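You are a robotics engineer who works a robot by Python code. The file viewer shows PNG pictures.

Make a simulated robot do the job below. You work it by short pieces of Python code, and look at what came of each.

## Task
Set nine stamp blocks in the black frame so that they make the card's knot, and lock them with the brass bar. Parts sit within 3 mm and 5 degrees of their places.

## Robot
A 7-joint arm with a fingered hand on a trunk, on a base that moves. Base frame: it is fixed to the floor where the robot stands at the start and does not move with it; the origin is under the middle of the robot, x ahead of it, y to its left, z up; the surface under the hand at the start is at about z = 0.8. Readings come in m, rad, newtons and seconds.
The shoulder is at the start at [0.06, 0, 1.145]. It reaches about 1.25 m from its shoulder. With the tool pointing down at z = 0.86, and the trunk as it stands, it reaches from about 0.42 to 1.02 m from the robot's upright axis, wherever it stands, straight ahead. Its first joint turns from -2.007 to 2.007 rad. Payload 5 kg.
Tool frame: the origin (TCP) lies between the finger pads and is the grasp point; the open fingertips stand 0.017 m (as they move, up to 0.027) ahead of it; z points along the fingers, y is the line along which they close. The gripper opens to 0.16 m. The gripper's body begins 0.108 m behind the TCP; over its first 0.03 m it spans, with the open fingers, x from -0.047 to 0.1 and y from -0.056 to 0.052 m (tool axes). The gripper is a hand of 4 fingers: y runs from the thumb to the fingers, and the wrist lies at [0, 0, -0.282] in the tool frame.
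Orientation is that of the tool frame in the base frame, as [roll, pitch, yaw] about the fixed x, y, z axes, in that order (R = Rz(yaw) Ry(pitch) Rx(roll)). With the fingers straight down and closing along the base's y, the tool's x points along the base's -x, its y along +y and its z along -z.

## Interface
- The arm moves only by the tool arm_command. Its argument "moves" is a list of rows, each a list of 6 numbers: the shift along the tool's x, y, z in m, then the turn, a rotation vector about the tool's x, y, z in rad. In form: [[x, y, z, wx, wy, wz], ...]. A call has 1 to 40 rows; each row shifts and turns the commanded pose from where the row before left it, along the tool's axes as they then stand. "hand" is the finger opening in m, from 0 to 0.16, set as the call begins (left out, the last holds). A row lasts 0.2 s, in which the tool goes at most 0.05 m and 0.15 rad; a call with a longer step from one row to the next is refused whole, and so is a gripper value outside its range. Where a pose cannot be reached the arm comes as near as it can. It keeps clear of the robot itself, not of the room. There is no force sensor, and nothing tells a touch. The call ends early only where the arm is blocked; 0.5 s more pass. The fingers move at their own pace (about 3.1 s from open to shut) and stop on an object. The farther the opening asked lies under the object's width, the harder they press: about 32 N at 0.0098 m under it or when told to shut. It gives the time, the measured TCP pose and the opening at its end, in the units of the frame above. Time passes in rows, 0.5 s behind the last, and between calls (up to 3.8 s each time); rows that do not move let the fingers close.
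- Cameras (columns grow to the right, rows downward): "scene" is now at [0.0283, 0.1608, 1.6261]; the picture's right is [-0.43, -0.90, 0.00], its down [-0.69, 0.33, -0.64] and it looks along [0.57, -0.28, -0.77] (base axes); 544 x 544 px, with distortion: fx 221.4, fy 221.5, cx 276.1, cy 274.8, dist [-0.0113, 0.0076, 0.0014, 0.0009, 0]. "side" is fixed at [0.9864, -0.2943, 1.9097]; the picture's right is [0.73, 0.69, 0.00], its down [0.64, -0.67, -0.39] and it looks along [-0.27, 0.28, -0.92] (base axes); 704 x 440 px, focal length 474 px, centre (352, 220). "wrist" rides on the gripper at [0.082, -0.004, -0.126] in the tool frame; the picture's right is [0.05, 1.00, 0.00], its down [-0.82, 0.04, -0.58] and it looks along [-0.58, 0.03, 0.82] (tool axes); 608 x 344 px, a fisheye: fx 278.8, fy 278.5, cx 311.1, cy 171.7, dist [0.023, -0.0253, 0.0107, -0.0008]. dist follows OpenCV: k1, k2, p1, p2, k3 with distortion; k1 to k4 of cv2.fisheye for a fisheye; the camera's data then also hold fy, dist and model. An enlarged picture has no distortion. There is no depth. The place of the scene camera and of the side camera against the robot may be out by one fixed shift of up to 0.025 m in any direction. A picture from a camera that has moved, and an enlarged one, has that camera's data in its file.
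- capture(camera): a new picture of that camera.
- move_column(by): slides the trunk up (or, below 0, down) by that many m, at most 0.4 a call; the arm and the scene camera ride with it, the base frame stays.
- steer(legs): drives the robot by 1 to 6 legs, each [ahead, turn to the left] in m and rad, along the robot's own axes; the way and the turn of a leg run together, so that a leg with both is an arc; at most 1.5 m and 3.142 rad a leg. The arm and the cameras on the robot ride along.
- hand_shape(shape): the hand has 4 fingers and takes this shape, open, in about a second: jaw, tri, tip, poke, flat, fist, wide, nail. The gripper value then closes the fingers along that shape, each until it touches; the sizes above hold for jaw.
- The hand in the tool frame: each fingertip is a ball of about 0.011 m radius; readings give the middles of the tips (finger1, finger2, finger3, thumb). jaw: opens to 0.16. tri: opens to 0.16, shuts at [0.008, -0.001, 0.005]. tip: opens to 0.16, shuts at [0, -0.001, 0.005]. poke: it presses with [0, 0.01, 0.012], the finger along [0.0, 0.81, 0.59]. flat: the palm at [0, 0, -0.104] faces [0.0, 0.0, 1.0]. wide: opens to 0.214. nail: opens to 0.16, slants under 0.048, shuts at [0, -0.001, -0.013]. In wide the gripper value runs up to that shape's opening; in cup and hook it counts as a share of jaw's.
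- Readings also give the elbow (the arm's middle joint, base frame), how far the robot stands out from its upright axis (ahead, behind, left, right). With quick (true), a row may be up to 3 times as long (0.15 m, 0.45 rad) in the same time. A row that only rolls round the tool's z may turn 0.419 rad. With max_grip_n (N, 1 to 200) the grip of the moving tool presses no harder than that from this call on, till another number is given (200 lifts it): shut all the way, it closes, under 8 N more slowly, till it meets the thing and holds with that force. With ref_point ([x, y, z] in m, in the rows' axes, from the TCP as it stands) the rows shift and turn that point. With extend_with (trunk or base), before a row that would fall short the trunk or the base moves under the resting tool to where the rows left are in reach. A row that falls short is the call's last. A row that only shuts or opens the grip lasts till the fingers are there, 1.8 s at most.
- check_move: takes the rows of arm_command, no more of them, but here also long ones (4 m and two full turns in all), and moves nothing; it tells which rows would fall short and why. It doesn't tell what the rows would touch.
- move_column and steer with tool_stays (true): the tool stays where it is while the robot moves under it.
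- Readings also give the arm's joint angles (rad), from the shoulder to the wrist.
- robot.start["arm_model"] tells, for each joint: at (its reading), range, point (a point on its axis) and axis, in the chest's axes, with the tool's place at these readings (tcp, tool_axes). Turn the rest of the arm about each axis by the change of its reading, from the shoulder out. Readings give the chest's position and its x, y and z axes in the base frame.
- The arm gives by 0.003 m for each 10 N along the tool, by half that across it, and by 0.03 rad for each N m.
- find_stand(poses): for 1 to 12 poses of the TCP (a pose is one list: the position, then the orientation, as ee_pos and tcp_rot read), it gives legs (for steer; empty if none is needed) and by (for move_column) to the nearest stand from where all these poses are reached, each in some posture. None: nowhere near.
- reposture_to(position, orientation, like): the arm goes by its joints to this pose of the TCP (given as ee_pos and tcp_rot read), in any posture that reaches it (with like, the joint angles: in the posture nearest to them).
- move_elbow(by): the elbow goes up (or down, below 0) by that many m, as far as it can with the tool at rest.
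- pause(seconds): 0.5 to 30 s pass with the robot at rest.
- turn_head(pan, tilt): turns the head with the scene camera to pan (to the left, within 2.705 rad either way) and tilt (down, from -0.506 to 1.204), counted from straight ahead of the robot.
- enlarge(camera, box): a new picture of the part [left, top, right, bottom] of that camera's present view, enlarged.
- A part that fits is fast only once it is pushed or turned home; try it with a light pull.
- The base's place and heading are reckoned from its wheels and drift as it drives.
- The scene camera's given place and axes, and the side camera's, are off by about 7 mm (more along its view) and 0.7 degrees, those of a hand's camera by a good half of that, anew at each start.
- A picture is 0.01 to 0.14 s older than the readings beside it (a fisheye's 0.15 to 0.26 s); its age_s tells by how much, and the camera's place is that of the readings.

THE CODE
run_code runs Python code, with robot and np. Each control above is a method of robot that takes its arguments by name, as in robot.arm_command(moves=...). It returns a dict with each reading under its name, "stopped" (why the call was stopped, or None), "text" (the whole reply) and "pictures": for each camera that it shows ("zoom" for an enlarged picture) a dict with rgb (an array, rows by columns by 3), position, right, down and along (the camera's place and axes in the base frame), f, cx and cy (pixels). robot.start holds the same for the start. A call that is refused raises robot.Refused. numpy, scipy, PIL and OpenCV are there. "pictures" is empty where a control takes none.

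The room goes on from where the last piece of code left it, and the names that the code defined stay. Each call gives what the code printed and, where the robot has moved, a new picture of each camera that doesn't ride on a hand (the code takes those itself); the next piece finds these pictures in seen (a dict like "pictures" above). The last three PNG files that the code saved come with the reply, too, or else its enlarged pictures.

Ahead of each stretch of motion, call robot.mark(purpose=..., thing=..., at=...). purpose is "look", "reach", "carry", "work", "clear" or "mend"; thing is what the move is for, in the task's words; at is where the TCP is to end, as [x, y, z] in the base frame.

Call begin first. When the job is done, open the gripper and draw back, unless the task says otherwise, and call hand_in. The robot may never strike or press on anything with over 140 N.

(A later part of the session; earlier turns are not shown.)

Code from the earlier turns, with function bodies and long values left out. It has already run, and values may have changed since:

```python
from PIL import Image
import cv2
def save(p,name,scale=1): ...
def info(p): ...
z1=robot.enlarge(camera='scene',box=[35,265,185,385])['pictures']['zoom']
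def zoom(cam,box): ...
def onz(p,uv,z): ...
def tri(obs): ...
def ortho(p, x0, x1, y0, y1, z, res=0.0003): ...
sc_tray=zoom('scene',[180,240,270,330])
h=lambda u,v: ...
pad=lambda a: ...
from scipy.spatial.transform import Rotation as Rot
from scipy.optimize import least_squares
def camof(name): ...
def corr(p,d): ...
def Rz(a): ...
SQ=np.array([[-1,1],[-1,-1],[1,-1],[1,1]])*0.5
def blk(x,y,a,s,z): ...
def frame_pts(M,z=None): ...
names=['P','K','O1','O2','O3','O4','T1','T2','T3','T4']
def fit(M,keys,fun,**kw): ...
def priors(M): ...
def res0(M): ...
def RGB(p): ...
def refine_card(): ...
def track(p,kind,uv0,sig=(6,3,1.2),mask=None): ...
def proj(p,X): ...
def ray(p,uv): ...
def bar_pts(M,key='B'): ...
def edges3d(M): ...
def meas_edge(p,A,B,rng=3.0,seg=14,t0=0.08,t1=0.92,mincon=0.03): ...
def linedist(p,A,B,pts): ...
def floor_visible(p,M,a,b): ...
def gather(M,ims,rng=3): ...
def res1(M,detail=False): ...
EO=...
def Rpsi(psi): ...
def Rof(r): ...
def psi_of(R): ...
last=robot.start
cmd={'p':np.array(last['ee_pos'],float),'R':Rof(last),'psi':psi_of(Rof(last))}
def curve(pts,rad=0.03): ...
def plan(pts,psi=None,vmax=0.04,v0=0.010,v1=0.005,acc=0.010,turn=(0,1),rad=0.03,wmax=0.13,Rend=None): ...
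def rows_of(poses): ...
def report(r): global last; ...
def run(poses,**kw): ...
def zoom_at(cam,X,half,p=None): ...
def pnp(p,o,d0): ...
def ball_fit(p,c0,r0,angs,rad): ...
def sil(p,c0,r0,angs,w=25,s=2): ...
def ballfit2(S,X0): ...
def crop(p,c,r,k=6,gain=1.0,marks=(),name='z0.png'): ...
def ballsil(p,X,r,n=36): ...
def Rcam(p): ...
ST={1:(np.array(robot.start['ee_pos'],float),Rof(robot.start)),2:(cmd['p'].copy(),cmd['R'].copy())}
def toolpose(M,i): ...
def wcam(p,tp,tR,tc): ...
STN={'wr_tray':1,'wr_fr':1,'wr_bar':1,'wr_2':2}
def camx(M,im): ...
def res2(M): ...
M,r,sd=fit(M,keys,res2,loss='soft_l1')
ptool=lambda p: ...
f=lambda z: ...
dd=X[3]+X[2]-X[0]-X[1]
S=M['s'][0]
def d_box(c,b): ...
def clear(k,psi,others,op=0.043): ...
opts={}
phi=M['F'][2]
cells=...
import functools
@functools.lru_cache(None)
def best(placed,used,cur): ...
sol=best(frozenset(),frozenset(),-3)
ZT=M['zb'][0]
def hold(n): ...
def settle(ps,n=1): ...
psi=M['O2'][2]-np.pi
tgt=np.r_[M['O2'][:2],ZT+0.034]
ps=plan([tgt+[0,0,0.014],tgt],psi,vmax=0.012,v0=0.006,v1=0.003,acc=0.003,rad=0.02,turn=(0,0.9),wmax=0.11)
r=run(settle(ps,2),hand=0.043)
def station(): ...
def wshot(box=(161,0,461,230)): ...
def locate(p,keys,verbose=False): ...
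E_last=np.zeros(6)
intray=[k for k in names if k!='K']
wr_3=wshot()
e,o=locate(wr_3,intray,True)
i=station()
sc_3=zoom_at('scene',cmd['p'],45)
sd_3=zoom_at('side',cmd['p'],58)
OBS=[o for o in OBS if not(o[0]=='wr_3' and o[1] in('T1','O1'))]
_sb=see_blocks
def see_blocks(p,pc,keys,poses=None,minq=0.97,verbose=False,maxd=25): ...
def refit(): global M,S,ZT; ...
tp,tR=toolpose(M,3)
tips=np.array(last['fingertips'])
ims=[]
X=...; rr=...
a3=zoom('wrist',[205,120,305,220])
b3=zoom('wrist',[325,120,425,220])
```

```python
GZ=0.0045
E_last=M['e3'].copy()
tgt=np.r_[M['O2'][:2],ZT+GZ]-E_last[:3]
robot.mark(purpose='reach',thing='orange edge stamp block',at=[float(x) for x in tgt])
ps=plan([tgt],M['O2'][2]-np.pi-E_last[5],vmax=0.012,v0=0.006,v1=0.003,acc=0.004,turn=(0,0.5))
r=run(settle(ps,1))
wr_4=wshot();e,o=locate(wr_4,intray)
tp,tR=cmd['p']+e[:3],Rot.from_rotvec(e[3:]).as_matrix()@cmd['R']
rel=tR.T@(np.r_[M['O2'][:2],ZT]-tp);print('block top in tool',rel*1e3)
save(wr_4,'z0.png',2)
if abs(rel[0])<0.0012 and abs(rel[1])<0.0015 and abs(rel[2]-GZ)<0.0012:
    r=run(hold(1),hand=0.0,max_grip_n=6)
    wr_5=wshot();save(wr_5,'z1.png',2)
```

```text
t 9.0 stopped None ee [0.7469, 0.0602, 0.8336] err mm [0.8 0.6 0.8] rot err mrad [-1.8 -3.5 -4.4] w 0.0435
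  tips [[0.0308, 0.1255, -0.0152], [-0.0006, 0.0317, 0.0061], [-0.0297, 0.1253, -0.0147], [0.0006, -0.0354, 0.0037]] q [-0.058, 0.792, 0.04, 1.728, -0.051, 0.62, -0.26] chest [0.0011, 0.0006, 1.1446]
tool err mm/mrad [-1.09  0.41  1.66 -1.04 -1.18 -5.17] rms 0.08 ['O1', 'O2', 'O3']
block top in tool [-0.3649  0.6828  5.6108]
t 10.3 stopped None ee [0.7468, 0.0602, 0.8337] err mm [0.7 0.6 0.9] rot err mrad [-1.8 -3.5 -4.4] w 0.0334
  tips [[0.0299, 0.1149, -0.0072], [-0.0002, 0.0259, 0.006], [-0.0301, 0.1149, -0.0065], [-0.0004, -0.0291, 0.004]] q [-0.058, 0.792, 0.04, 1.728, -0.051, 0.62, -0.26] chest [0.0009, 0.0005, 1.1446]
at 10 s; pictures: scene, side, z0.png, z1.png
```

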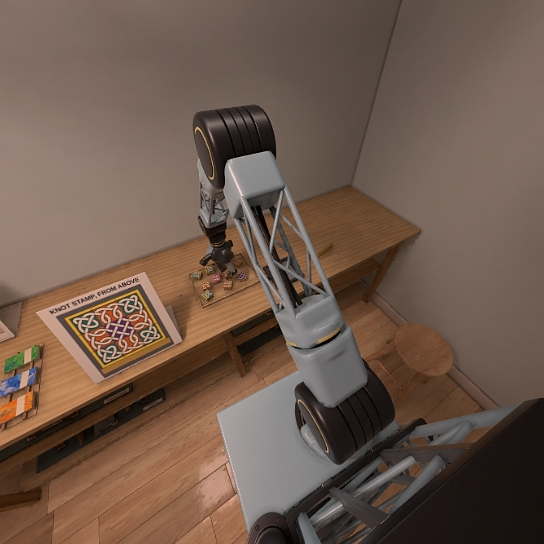

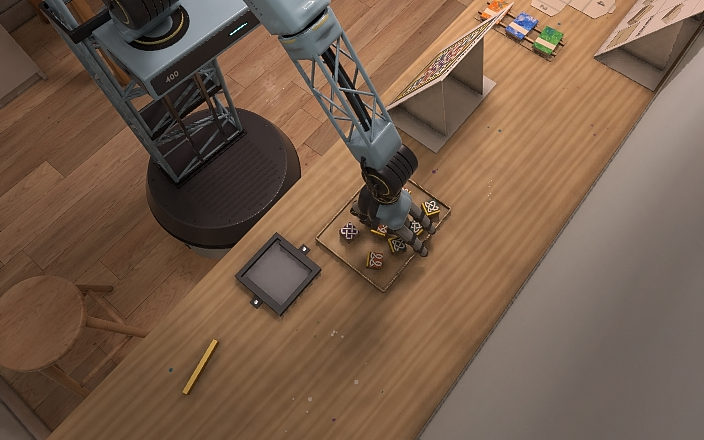

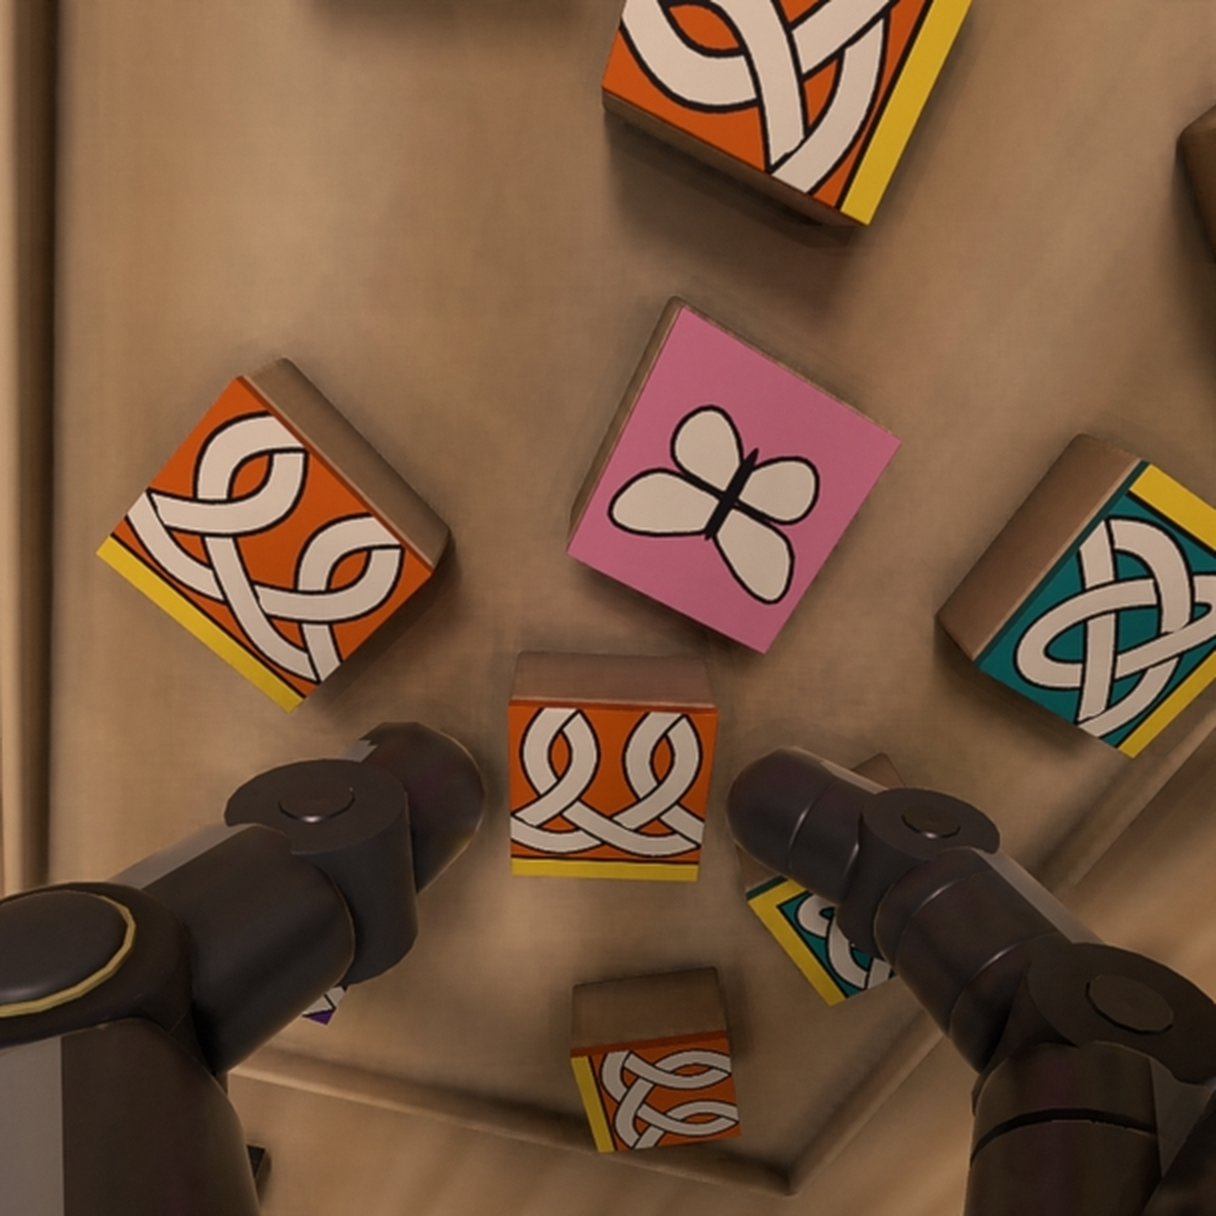

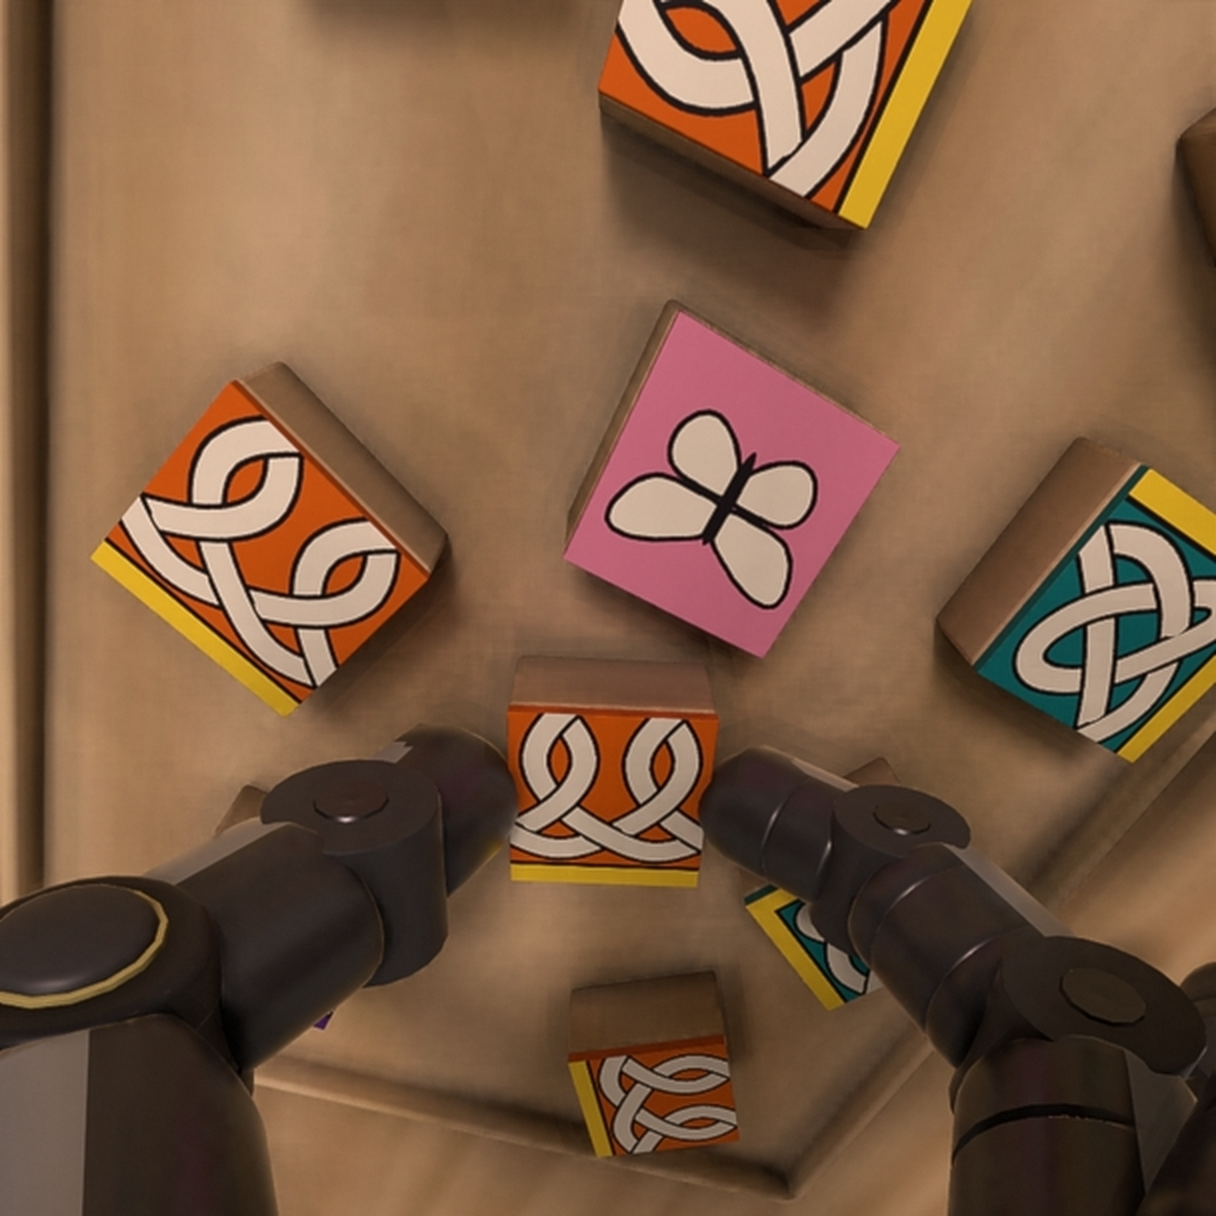

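```python
BH=0.0222
def inhand(k,guess=None,verbose=True):
    p=zoom('wrist',[256,110,366,220]);q=wcam(p,np.zeros(3),np.eye(3),M['tc'])
    c0,R0=guess
    pts=lambda c,R:c+np.c_[SQ*S,np.zeros(4)]@R.T
    uv,ql,wm=track(p,k[0],proj(q,pts(c0,R0)),sig=(10,6,3,1.2))
    f=lambda x:(proj(q,pts(c0+x[:3],Rot.from_rotvec(x[3:]).as_matrix()@R0))-uv).ravel()
    r=least_squares(f,np.zeros(6),x_scale=0.001)
    c=c0+r.x[:3];R=Rot.from_rotvec(r.x[3:]).as_matrix()@R0
    if verbose: print('in hand q',round(ql,3),'top centre mm',np.round(c*1e3,2),'normal mrad',np.round(R[:2,2]*1e3,1),'change mm/mrad',np.round(r.x*1e3,1),'rms',round(np.sqrt(np.mean(r.fun**2)),2))
    return c,R
def guess_inhand(k): return np.array([0,0,GZ]),cmd['R'].T@Rz(M[k][2])
def cell(r,c,du=0,dv=0):
    u=-(0.0182+0.0361*r)+du;v=(1-c)*0.0365+dv
    return (Rz(M['F'][2])@[u,v,0])[:2]+M['F'][:2]
def tool_for(H,xy,yaw,zbot,psi_near):
    c,R=H
    Q=Rpsi(psi_near)@R;a=np.arctan2(Q[1,0]-Q[0,1],Q[0,0]+Q[1,1])
    psi=psi_near+(yaw-a+np.pi)%(2*np.pi)-np.pi
    Rt_=Rpsi(psi);mid=c-R[:,2]*BH*0.6;bot=c-R[:,2]*BH
    return np.r_[xy-(Rt_@mid)[:2],zbot-(Rt_@bot)[2]],psi
held='O2';H=inhand(held,guess_inhand(held))
intray.remove('O2')
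phi=M['F'][2];ZF=M['Fz'][1]
tgt,psi=tool_for(H,cell(0,1,-0.001),phi+np.pi,ZF+0.020,phi)
zc_=ZT+BH+GZ+0.016
ps=plan([np.r_[cmd['p'][:2],zc_+0.008],np.r_[tgt[:2],zc_+0.008],tgt],psi,vmax=0.04,v0=0.008,v1=0.004,acc=0.007,rad=[0.018,0.028],turn=(0.1,0.9))
print(len(ps),tgt,psi);print(np.round([np.r_[q[0],q[2]] for q in ps],3))
robot.mark(purpose='carry',thing='orange edge stamp block',at=[float(x) for x in tgt-[0,0,0.02]])
r=run(settle(ps,2))
H=inhand(held,H)
wr_6=wshot();save(wr_6,'z0.png',2)
```

```text
in hand q 0.981 top centre mm [-0.73  0.58  4.37] normal mrad [-3.9 -1.5] change mm/mrad [-0.7  0.6 -0.1 -1.5  3.9 -3.4] rms 0.16
15 [ 0.6869 -0.1856  0.8527] 0.06981708549286392
[[ 0.746  0.06   0.844 -1.179]
 [ 0.746  0.06   0.863 -1.179]
 [ 0.743  0.045  0.879 -1.103]
 [ 0.736  0.018  0.88  -0.977]
 [ 0.73  -0.006  0.88  -0.848]
 [ 0.725 -0.027  0.88  -0.718]
 [ 0.72  -0.047  0.88  -0.589]
 [ 0.716 -0.067  0.88  -0.46 ]
 [ 0.711 -0.087  0.88  -0.331]
 [ 0.705 -0.109  0.88  -0.202]
 [ 0.699 -0.134  0.88  -0.073]
 [ 0.693 -0.161  0.88   0.036]
 [ 0.688 -0.181  0.873  0.07 ]
 [ 0.687 -0.186  0.86   0.07 ]
 [ 0.687 -0.186  0.853  0.07 ]]
t 14.1 stopped None ee [0.6861, -0.1864, 0.853] err mm [-0.8 -0.8  0.3] rot err mrad [ 2.9 -4.8  1.8] w 0.0326
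  tips [[0.03, 0.0945, 0.0036], [-0.0002, 0.0259, 0.006], [-0.0305, 0.0956, 0.0041], [-0.0002, -0.0282, 0.004]] q [0.557, 0.747, 0.353, 1.834, -0.403, 0.628, -1.604] chest [0.001, 0.0003, 1.1446]
in hand q 0.97 top centre mm [-0.8   0.6   4.49] normal mrad [-3.4  9.5] change mm/mrad [-0.1  0.   0.1 11.  -0.4 -0. ] rms 0.04
at 14 s; pictures: scene, side, z0.png
```

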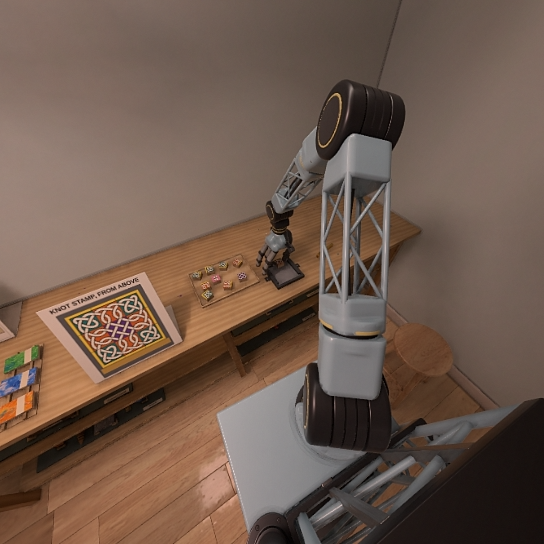

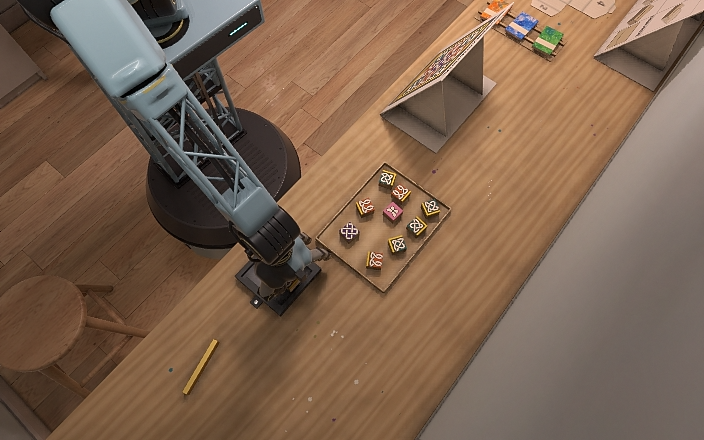

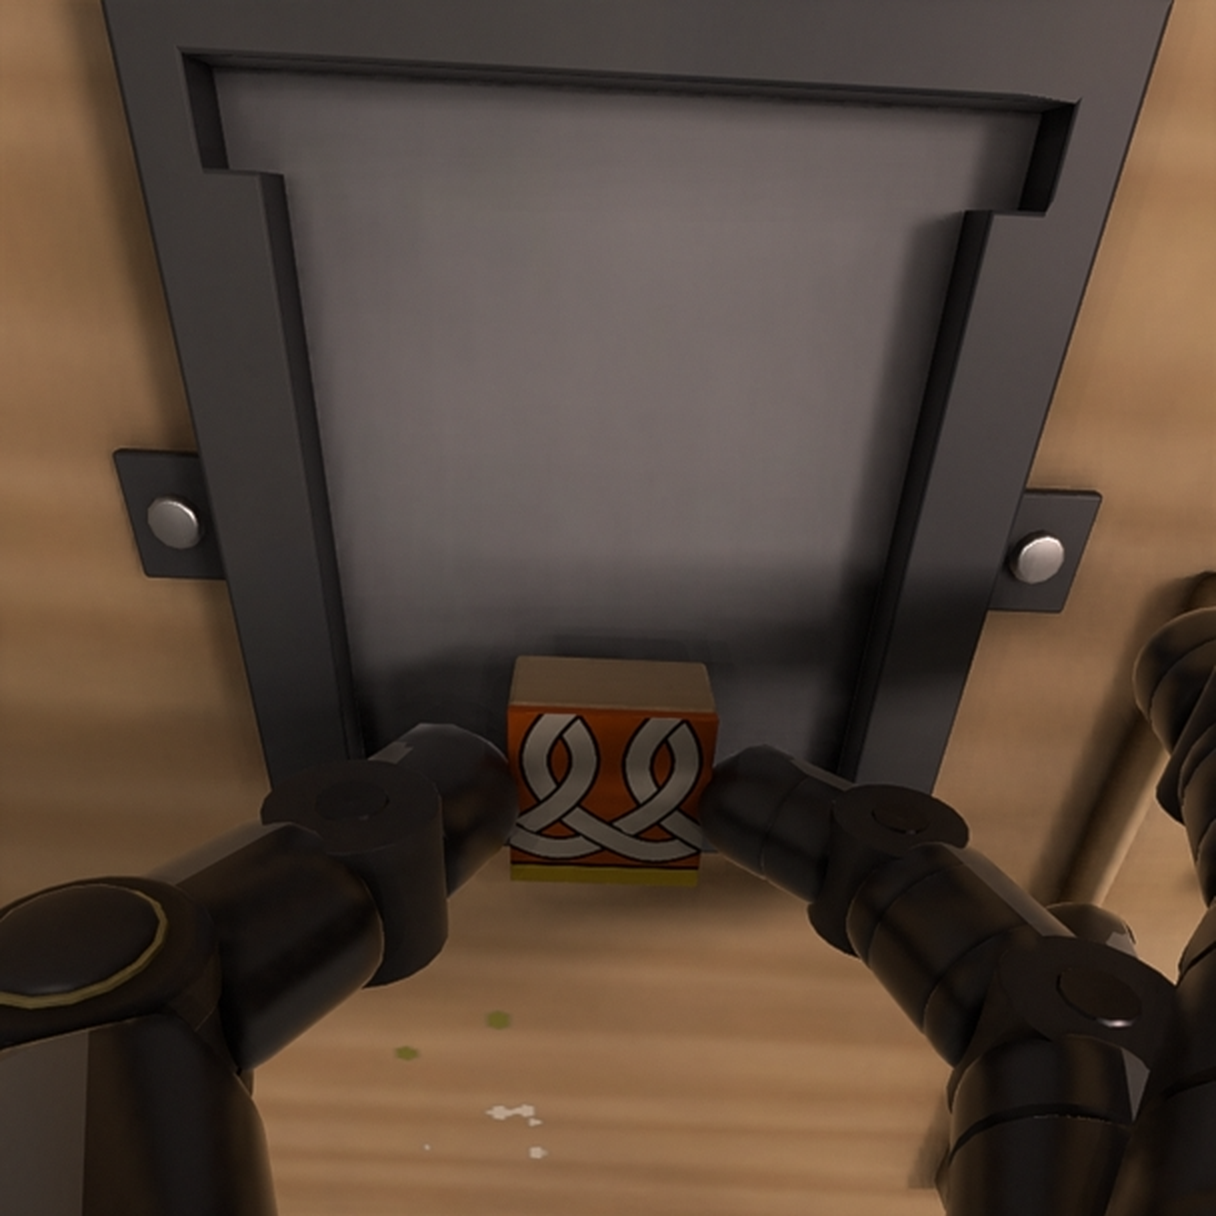

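```python
HM=np.zeros((608,608),np.uint8)
cv2.fillPoly(HM,[np.int32([(0,425),(100,390),(125,373),(190,353),(248,353),(248,320),(365,320),(365,365),(400,365),(505,390),(520,435),(560,435),(560,280),(608,280),(608,608),(0,608)])],1)
def frame_edges(p,pc,rng,mask=True,occl=()):
    E=edges3d(M);out=[];m=HM.copy() if mask else np.zeros(np.asarray(p['rgb']).shape[:2],np.uint8)
    for X in occl:
        if ((X-pc['position'])@pc['along']).min()<0.01: continue
        hull=cv2.convexHull(np.int32(np.clip(proj(pc,X),-5000,5000)));cv2.fillPoly(m,[hull],1);cv2.polylines(m,[hull],True,1,12)
    for k,(A,B) in E.items():
        if k[0]=='B': continue
        if k[0]=='G' and (not floor_visible(pc,M,k[1],k[2]) or np.linalg.norm(A-B)<0.05): continue
        pts=[q for q in meas_edge(pc,A,B,rng,seg=20) if not m[int(q[1]),int(q[0])]]
        if pts: out.append((k,np.array(pts)))
    return out
PL={}
def placed_pts(k): return blk(*PL[k][:3],S,PL[k][3])
def locate2(p,e0=None,verbose=False,useblocks=True):
    e=np.zeros(6) if e0 is None else e0.copy();E=edges3d(M)
    cam=lambda e:wcam(p,cmd['p']+e[:3],Rot.from_rotvec(e[3:]).as_matrix()@cmd['R'],M['tc'])
    occl=[np.vstack([placed_pts(k),placed_pts(k)-[0,0,BH]]) for k in PL]
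    for rng in (12,5,3):
        eo=frame_edges(p,cam(e),rng,occl=occl)
        f=lambda e:np.concatenate([linedist(cam(e),*E[k],pts)/0.6/np.sqrt(max(1,len(pts)/3)) for k,pts in eo]+[e[:3]/0.002,e[3:]/0.004])
        r=least_squares(f,e,x_scale=0.001,loss='cauchy' if rng<12 else 'soft_l1');e=r.x
    if verbose:
        for k,pts in eo: d_=linedist(cam(e),*E[k],pts);print('  ',k,len(pts),round(np.median(d_),2),round(d_.std(),2))
    print('tool err mm/mrad',np.round(e*1e3,2),'sd',np.round(np.sqrt(np.diag(np.linalg.inv(r.jac.T@r.jac)))*1e3,2),'n',len(eo))
    return e,eo,cam(e)
e,eo,pc=locate2(wr_6,verbose=True)
def overlay(p,pc,name='z0.png',extra=(),gain=1.6):
    im=np.clip(cv2.resize(RGB(p),None,fx=2,fy=2,interpolation=cv2.INTER_CUBIC)*gain,0,255).astype(np.uint8)
    for k,(A,B) in list(edges3d(M).items())+[(('X',),x) for x in extra]:
        if k[0] in 'BG': continue
        P=A+np.linspace(0,1,25)[:,None]*(B-A);P=P[(P-pc['position'])@pc['along']>0.01]
        if len(P):
            for q in proj(pc,P):
                if np.abs(q).max()<3000: cv2.circle(im,(int(round(q[0]*2+.5)),int(round(q[1]*2+.5))),1,(0,255,0) if k[0]=='F' else (0,255,255),-1)
    Image.fromarray(im).save(name)
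overlay(wr_6,pc)
i=station();STN['wr_6']=i;M[f'e{i}']=e.copy();EO+=[('wr_6',k,pts) for k,pts in eo]
refit()
```

```text
('F', 'ifl', 'stl') 12 0.24 0.11
   ('F', 'ifr', 'str') 12 0.06 0.1
   ('F', 'stl', 'sfl') 1 0.13 0.0
   ('F', 'sfl', 'snl') 2 -0.46 0.17
   ('F', 'sfr', 'snr') 2 0.12 0.04
   ('F', 'snl', 'snr') 18 0.05 0.19
   ('F', 'ofl', 'onl') 18 0.52 0.61
   ('F', 'ofr', 'onr') 17 -0.25 0.95
   ('G', 'ifl', 'stl') 10 -0.36 0.25
   ('G', 'ifr', 'str') 12 0.09 0.69
tool err mm/mrad [-1.04  0.26  1.27  0.33 -0.25 -7.54] sd [0.14 0.25 0.25 3.68 3.16 1.35] n 10
rms 0.3648866339786004
tc [ 0.0836 -0.0044 -0.1275 -0.0065  0.0035 -0.0014] +- [0.0006 0.0007 0.0007 0.0014 0.0021 0.0027]
s [0.0356] +- [0.0001]
zb [0.8285] +- [0.001]
F [ 0.7073 -0.1837  0.0763] +- [0.0008 0.0008 0.003 ]
Fd [0.1093 0.1218 0.1088 0.126  0.1443 0.0116 0.1331] +- [0.0003 0.0003 0.0003 0.0004 0.0004 0.0001 0.0004]
Fz [0.8179 0.8056] +- [0.001  0.0011]
e1 [ 0.0001 -0.0005 -0.0005  0.0008 -0.0007 -0.0006] +- [0.0005 0.0005 0.0006 0.0015 0.0015 0.0016]
e2 [ 0.0008  0.0001 -0.0004 -0.0014  0.0006  0.003 ] +- [0.0007 0.0006 0.0005 0.0016 0.0015 0.0016]
e3 [-0.0003  0.0003  0.0003 -0.0002 -0.0012  0.0018] +- [0.0007 0.0007 0.0005 0.0016 0.0017 0.0016]
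e4 [-0.0004  0.      0.0009  0.0001  0.0001 -0.0052] +- [0.0006 0.0006 0.0005 0.002  0.0019 0.0023]
at 14 s; pictures: z0.png
```

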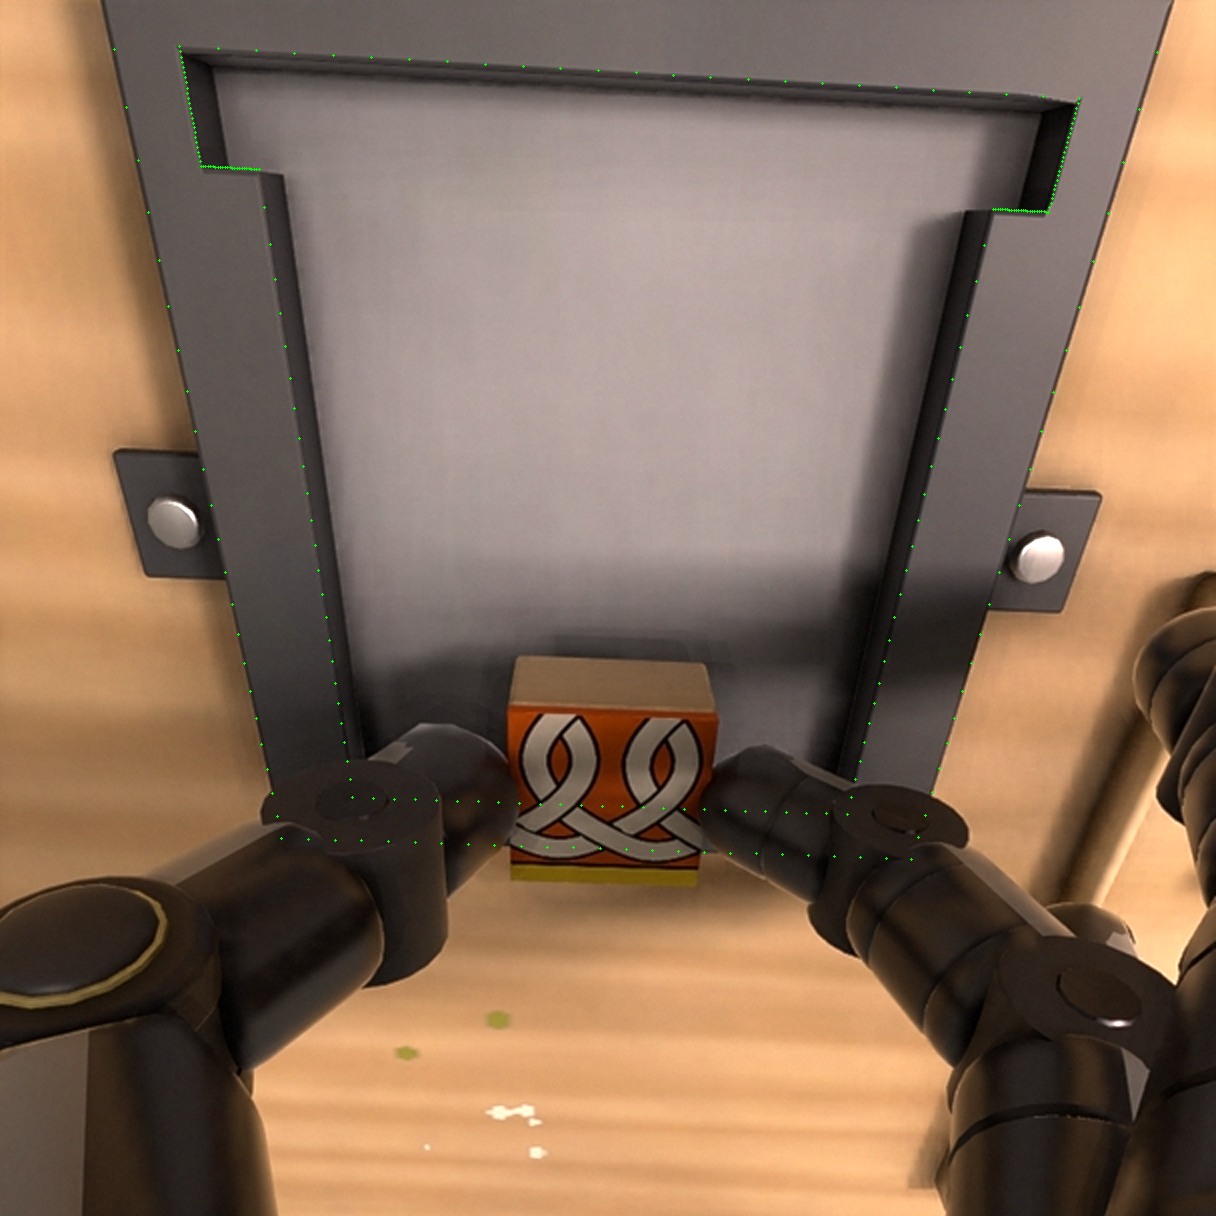

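```python
phi=M['F'][2];ZF=M['Fz'][1];ZW=M['Fz'][0]
def toframe(X):
    X=np.atleast_2d(X);return (X-np.r_[M['F'][:2],ZF])@Rz(phi)
def held_pose(H,e,verbose=True):
    tp=cmd['p']+e[:3];tR=Rot.from_rotvec(e[3:]).as_matrix()@cmd['R']
    c=tp+tR@H[0];R=tR@H[1];bot=c-R[:,2]*BH
    a=np.arctan2(R[1,0]-R[0,1],R[0,0]+R[1,1])
    cb=toframe(bot+np.c_[SQ*S,np.zeros(4)]@R.T)*1e3
    if verbose: print('held: top uvz',np.round(toframe(c)[0]*1e3,2),'bottom',np.round(toframe(bot)[0]*1e3,2),'yaw err deg',round(np.degrees((a-phi+np.pi/4)%(np.pi/2)-np.pi/4),2),'u',np.round([cb[:,0].min(),cb[:,0].max()],2),'v',np.round([cb[:,1].min(),cb[:,1].max()],2),'z',np.round([cb[:,2].min(),cb[:,2].max()],2))
    return c,R,bot,a
def aim(H,e,xy,yaw,zbot):
    # commanded pose that brings the held block there, given the present tracking error e
    Re=Rot.from_rotvec(e[3:]).as_matrix()
    c,R=H;Q=Re@cmd['R']@R;a=np.arctan2(Q[1,0]-Q[0,1],Q[0,0]+Q[1,1])
    psi=cmd['psi']+(yaw-a+np.pi)%(2*np.pi)-np.pi
    Rt_=Re@Rpsi(psi);bot=c-R[:,2]*BH;mid=c-R[:,2]*BH*0.8
    return np.r_[xy-(Rt_@mid)[:2],zbot-(Rt_@bot)[2]]-e[:3],psi
H=inhand(held,H);e,eo,pc=locate2(wr_6,M['e4']);held_pose(H,e)
p1,psi=aim(H,e,cell(0,1,-0.0012),phi+np.pi,ZF+0.009)
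p2,psi=aim(H,e,cell(0,1,-0.0002),phi+np.pi,ZF+0.0003)
robot.mark(purpose='carry',thing='orange edge stamp block',at=[float(x) for x in p2])
ps=plan([p1,p2],psi,vmax=0.007,v0=0.004,v1=0.002,acc=0.002,rad=0.003,turn=(0,0.4))
r=run(settle(ps,2))
H=inhand(held,H);wr_7=wshot();e,eo,pc=locate2(wr_7,e);held_pose(H,e)
overlay(wr_7,pc)
```

```text
in hand q 0.97 top centre mm [-0.8   0.74  4.57] normal mrad [-3.4  9.5] change mm/mrad [-0.   0.1  0.1 -0.  -0.1 -1. ] rms 0.04
tool err mm/mrad [-0.41 -0.08  0.93  0.42 -0.89 -6.03] sd [0.14 0.25 0.25 3.7  3.2  1.32] n 10
held: top uvz [-20.15   0.33  43.42] bottom [-20.21   0.13  21.22] yaw err deg -0.44 u [-38.12  -2.29] v [-17.79  18.04] z [21.02 21.43]
t 15.6 stopped None ee [0.69, -0.1857, 0.8335] err mm [ 1.3 -0.1  1.8] rot err mrad [ 3.  -4.8 -5.9] w 0.0327
  tips [[0.03, 0.0945, 0.0036], [-0.0002, 0.0259, 0.006], [-0.0305, 0.0956, 0.0041], [-0.0002, -0.0282, 0.004]] q [0.545, 0.778, 0.339, 1.826, -0.415, 0.604, -1.592] chest [0.0007, 0.0004, 1.1447]
in hand q 0.971 top centre mm [-0.71  0.64  4.1 ] normal mrad [-4.9  2.8] change mm/mrad [ 0.1 -0.1 -0.5 -6.7  1.5 -0.9] rms 0.03
tool err mm/mrad [ 0.13  0.06  1.58  2.01 -0.21 -5.38] sd [0.09 0.23 0.21 4.63 2.95 1.52] n 10
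held: top uvz [-17.9    0.16  23.62] bottom [-18.     0.14   1.42] yaw err deg 0.09 u [-35.81  -0.2 ] v [-17.67  17.94] z [1.32 1.51]
at 16 s; pictures: scene, side, z0.png
```

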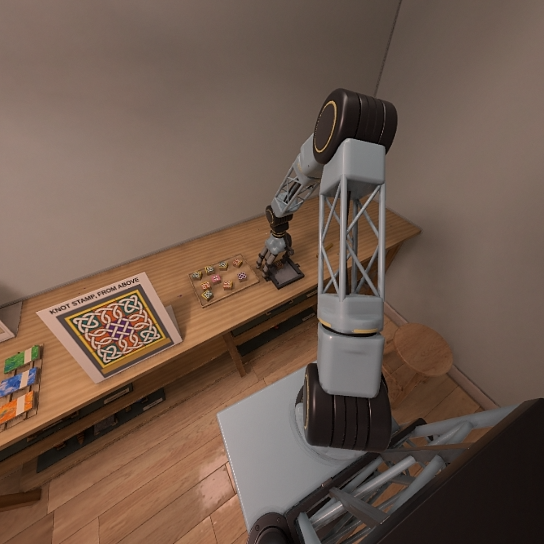

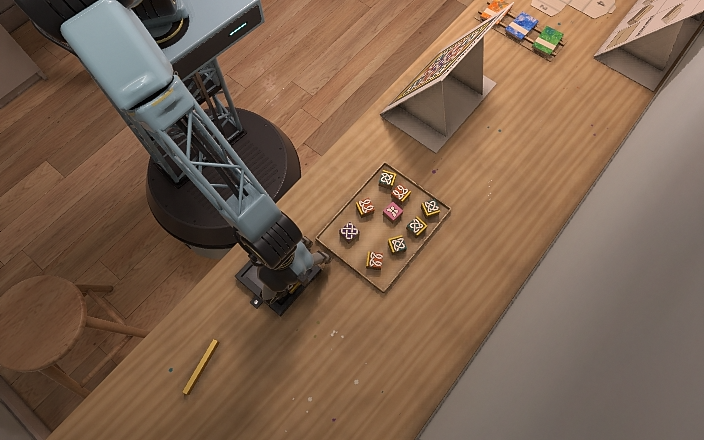

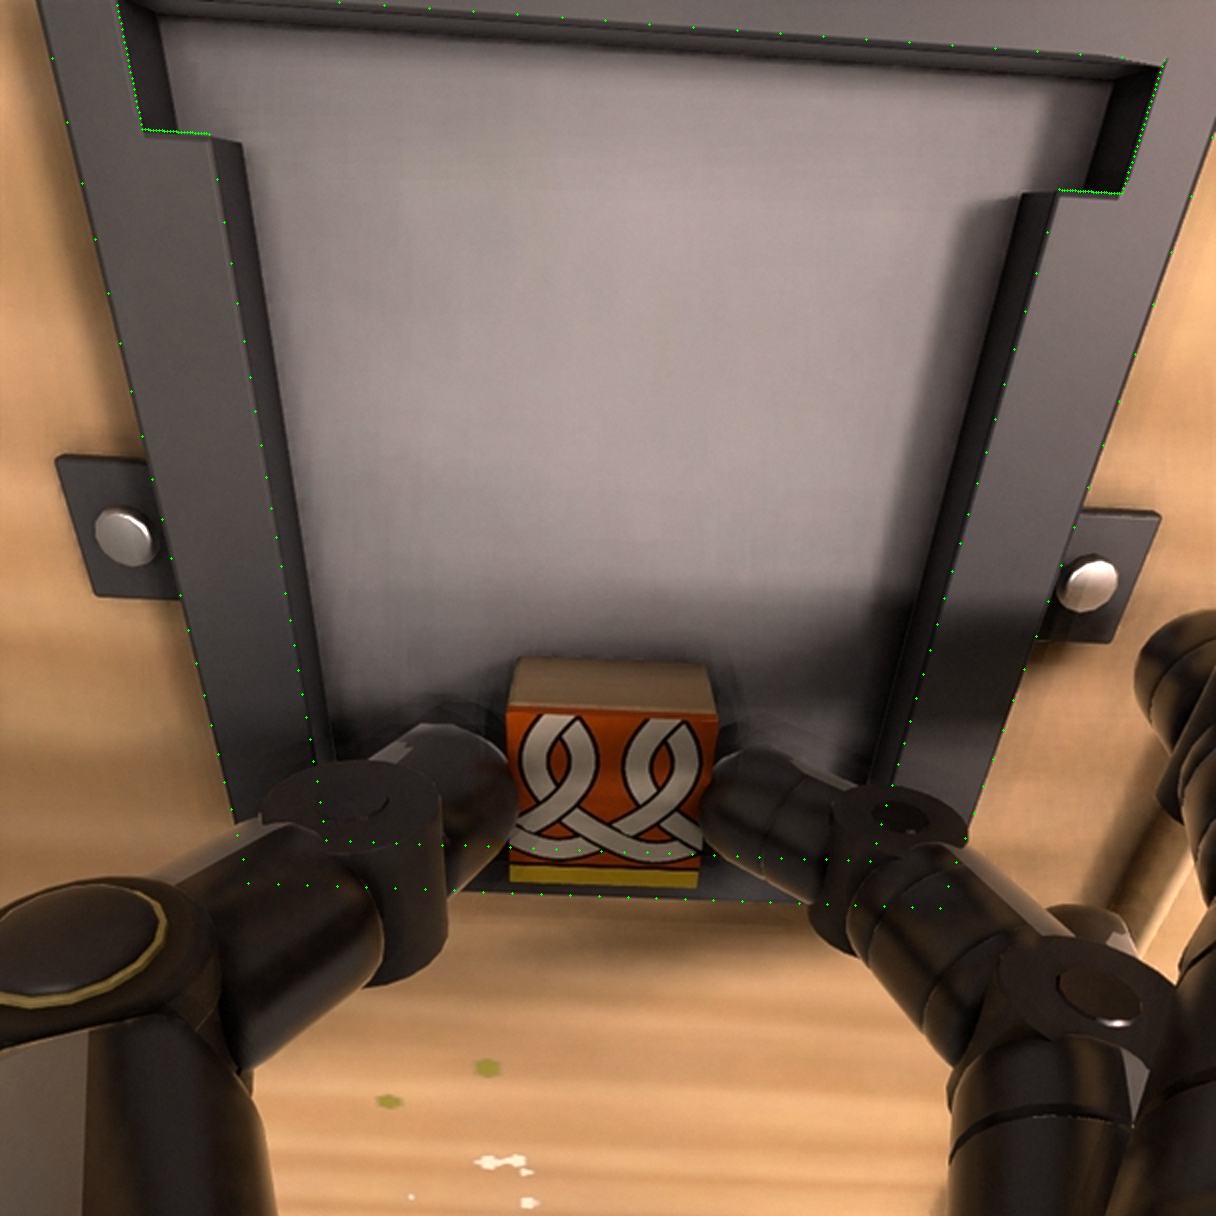

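```python
robot.mark(purpose='clear',thing='orange edge stamp block',at=[float(x) for x in cmd['p']+[0,0,0.03]])
r=run(hold(1),hand=0.043)
H2=inhand(held,H);wr_8=wshot();e,eo,pc=locate2(wr_8,e);c,R,bot,a_=held_pose(H2,e)
PL['O2']=np.r_[c[:2],a_,c[2]]
overlay(wr_8,pc)
```

```text
t 17.1 stopped None ee [0.6887, -0.1864, 0.833] err mm [ 0.  -0.8  1.3] rot err mrad [ 3.  -4.8 -5.9] w 0.0425
  tips [[0.0295, 0.1196, -0.0109], [0.0, 0.0321, 0.0062], [-0.0293, 0.1201, -0.01], [0.0, -0.0335, 0.0043]] q [0.543, 0.782, 0.337, 1.826, -0.417, 0.602, -1.592] chest [0.0009, 0.0003, 1.1446]
in hand q 0.974 top centre mm [-0.5   0.68  2.54] normal mrad [-4.9  1.5] change mm/mrad [ 0.2  0.  -1.6 -1.4  0.1 -0.1] rms 0.07
tool err mm/mrad [ 0.38  0.08  0.07  1.6  -0.23 -5.21] sd [0.09 0.22 0.21 4.23 2.99 1.63] n 10
held: top uvz [-17.87   0.2   23.66] bottom [-17.97   0.21   1.46] yaw err deg 0.1 u [-35.78  -0.16] v [-17.6   18.02] z [1.38 1.54]
at 17 s; pictures: scene, side, z0.png
```

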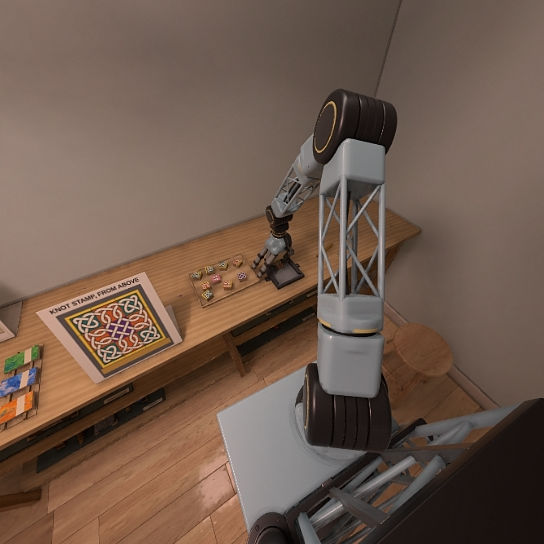

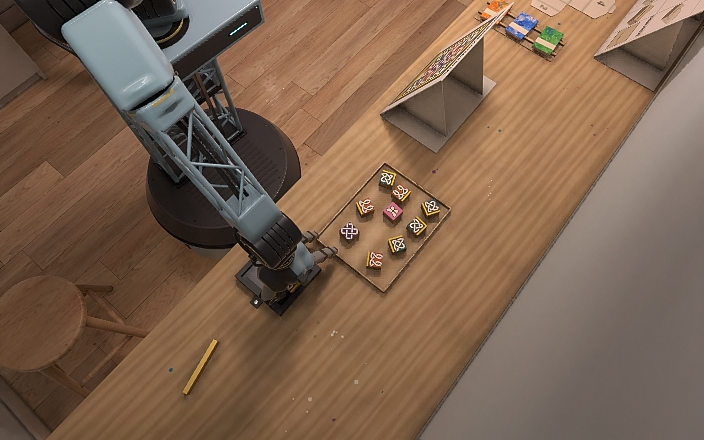

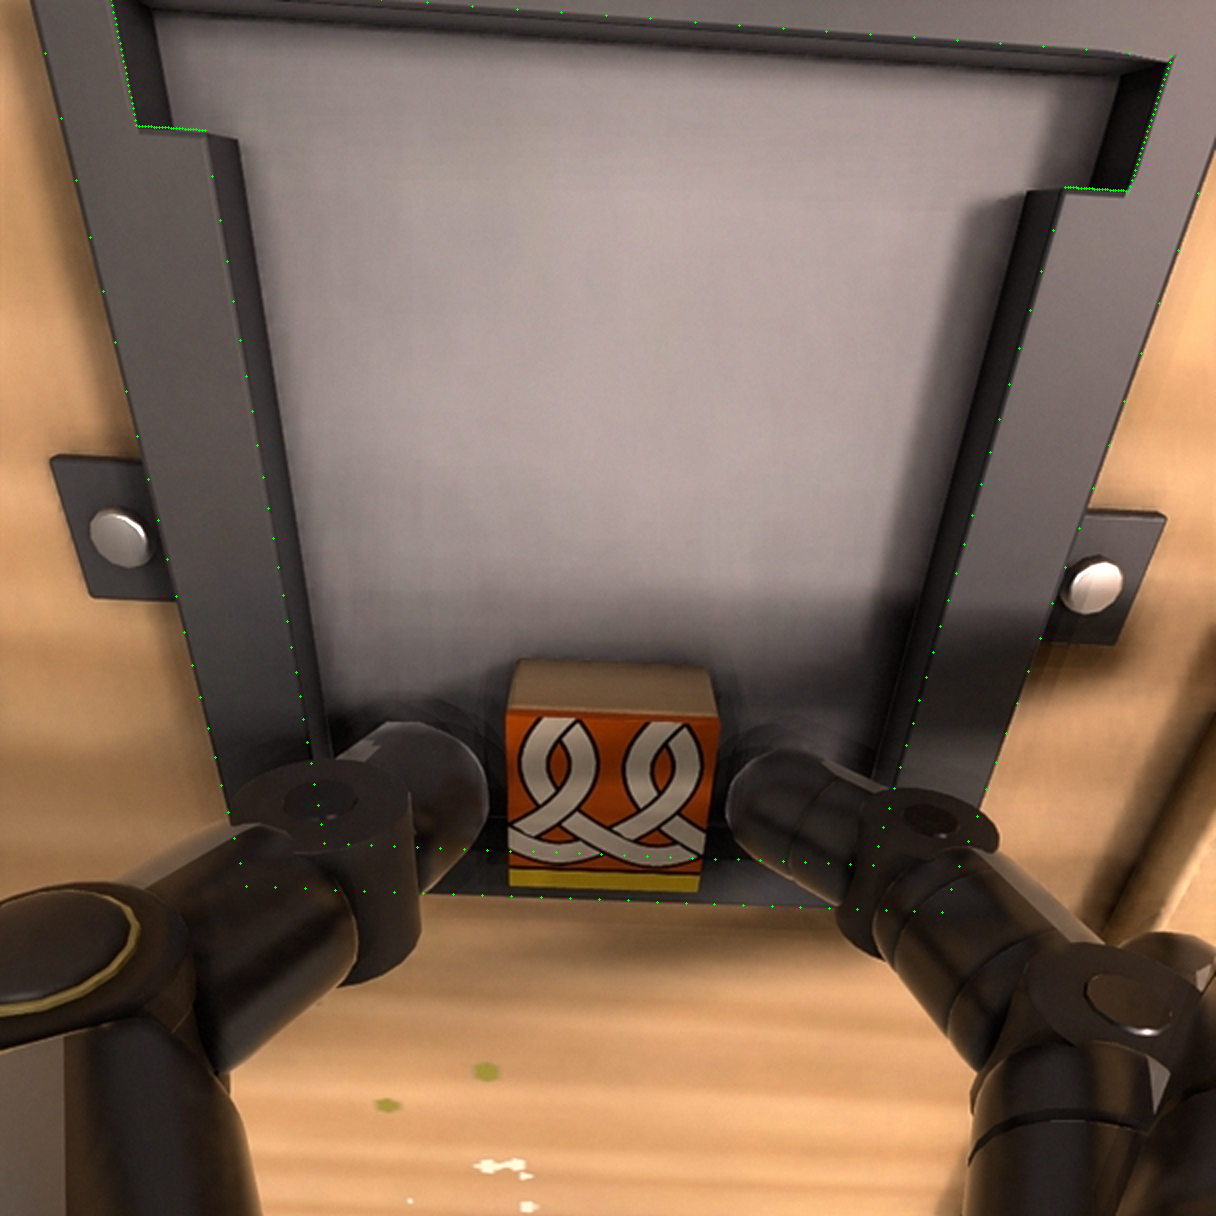

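```python
BH=0.0234;ZTF=PL['O2'][3];print(ZTF,ZW,ZF)
sp=corr(robot.start['pictures']['side'],M['side']);cp=corr(robot.start['pictures']['scene'],M['scene'])
print('card bottom',tri([(sp,(381,113)),(corr(z1,M['scene']),(540,327))]))
print('card top',tri([(sp,(513,3)),(corr(z1,M['scene']),(399,80))]))
print('stand base',onz(sp,[(436,152),(495,84),(381,113)],0.802))
print('tray',onz(corr(sc_tray,M['scene']),[h(97,413),h(730,158),h(966,492),h(272,808)],0.811))
psi=M['T4'][2]+np.pi/2
for x in(-0.03,0.03): print(np.r_[M['T4'][:2],0]+Rpsi(psi)@[x,0.137,0])
```

```text
0.8292703596666624 0.8178550582144224 0.8056099273949907
card bottom (array([0.5151, 0.3135, 0.8086]), [np.float64(0.004417740141539229), np.float64(0.004417740141539246)])
card top (array([0.6691, 0.386 , 1.151 ]), [np.float64(0.09943443581197324), np.float64(0.09943443581197302)])
stand base [[0.7029 0.3319 0.802 ]
 [0.6803 0.622  0.802 ]
 [0.5129 0.322  0.802 ]]
tray [[ 0.8374  0.2254  0.811 ]
 [ 0.8603 -0.0487  0.811 ]
 [ 0.6476 -0.0666  0.811 ]
 [ 0.6266  0.2085  0.811 ]]
[0.638  0.3101 0.    ]
[0.5835 0.2851 0.    ]
at 17 s; pictures: none, as the robot has not moved
```

```python
E_tray=np.array([-0.0003,0.0002,0.0004,0,0,0])
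def reach(k,psi,thing,gz=None,zs=0.050,hand=0.043,turn=(0.1,0.8),wmax=0.13):
    global E_last
    gz=GZ if gz is None else gz
    tgt=np.r_[M[k][:2],ZT+gz]-E_tray[:3];zc_=ZT+zs
    ps=plan([np.r_[cmd['p'][:2],zc_],np.r_[tgt[:2],zc_],tgt],psi,vmax=0.045,v0=0.010,v1=0.003,acc=0.005,rad=[0.022,0.020],turn=turn,wmax=wmax)
    robot.mark(purpose='reach',thing=thing,at=[float(x) for x in tgt])
    print(len(ps),'rows; last',np.round([q[0]-tgt for q in ps[-5:]],4).tolist())
    r=run(settle(ps,1));E_last=E_tray.copy()
    p=wshot();e,o=locate(p,intray)
    tp,tR=cmd['p']+e[:3],Rot.from_rotvec(e[3:]).as_matrix()@cmd['R']
    G=(tR.T@(np.r_[M[k][:2],ZT]-tp),tR.T@Rz(M[k][2]))
    Hh=inhand(k,G);save(p,'z0.png',2)
    ok=abs(Hh[0][0])<0.002 and abs(Hh[0][1])<0.002 and -0.0025<Hh[0][2]-gz<0.0015
    return Hh,ok
def pinch(k,Hh,hand=0.029):
    r=run(hold(1),hand=hand,max_grip_n=6)
    return inhand(k,Hh)
held='T4'
H,ok=reach(held,M[held][2]+np.pi/2,'teal corner stamp block')
print(ok)
if ok:
    H=pinch(held,H);save(wshot(),'z1.png',2)
```

```text
17 rows; last [[0.0006, -0.0102, 0.0443], [0.0, -0.0002, 0.0294], [0.0, 0.0, 0.015], [0.0, 0.0, 0.0052], [0.0, 0.0, 0.0]]
t 21.0 stopped None ee [0.6701, 0.1734, 0.8338] err mm [1.9 0.6 1.2] rot err mrad [0.5 0.2 1.7] w 0.0427
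  tips [[0.031, 0.1219, -0.013], [0.0, 0.0321, 0.0062], [-0.0301, 0.1227, -0.0136], [0.0, -0.0335, 0.0043]] q [0.033, 0.766, 0.4, 1.887, -0.506, 0.59, -1.307] chest [0.0009, 0.0007, 1.1446]
tool err mm/mrad [ 1.64 -0.5   1.84 -0.9  -0.03 -0.47] rms 0.09 ['T4']
in hand q 0.976 top centre mm [1.37 1.39 6.17] normal mrad [ 0.7 -3. ] change mm/mrad [-0.1 -0.1  0.2 -2.2 -0.4 -0.5] rms 0.18
False
at 21 s; pictures: scene, side, z0.png
```

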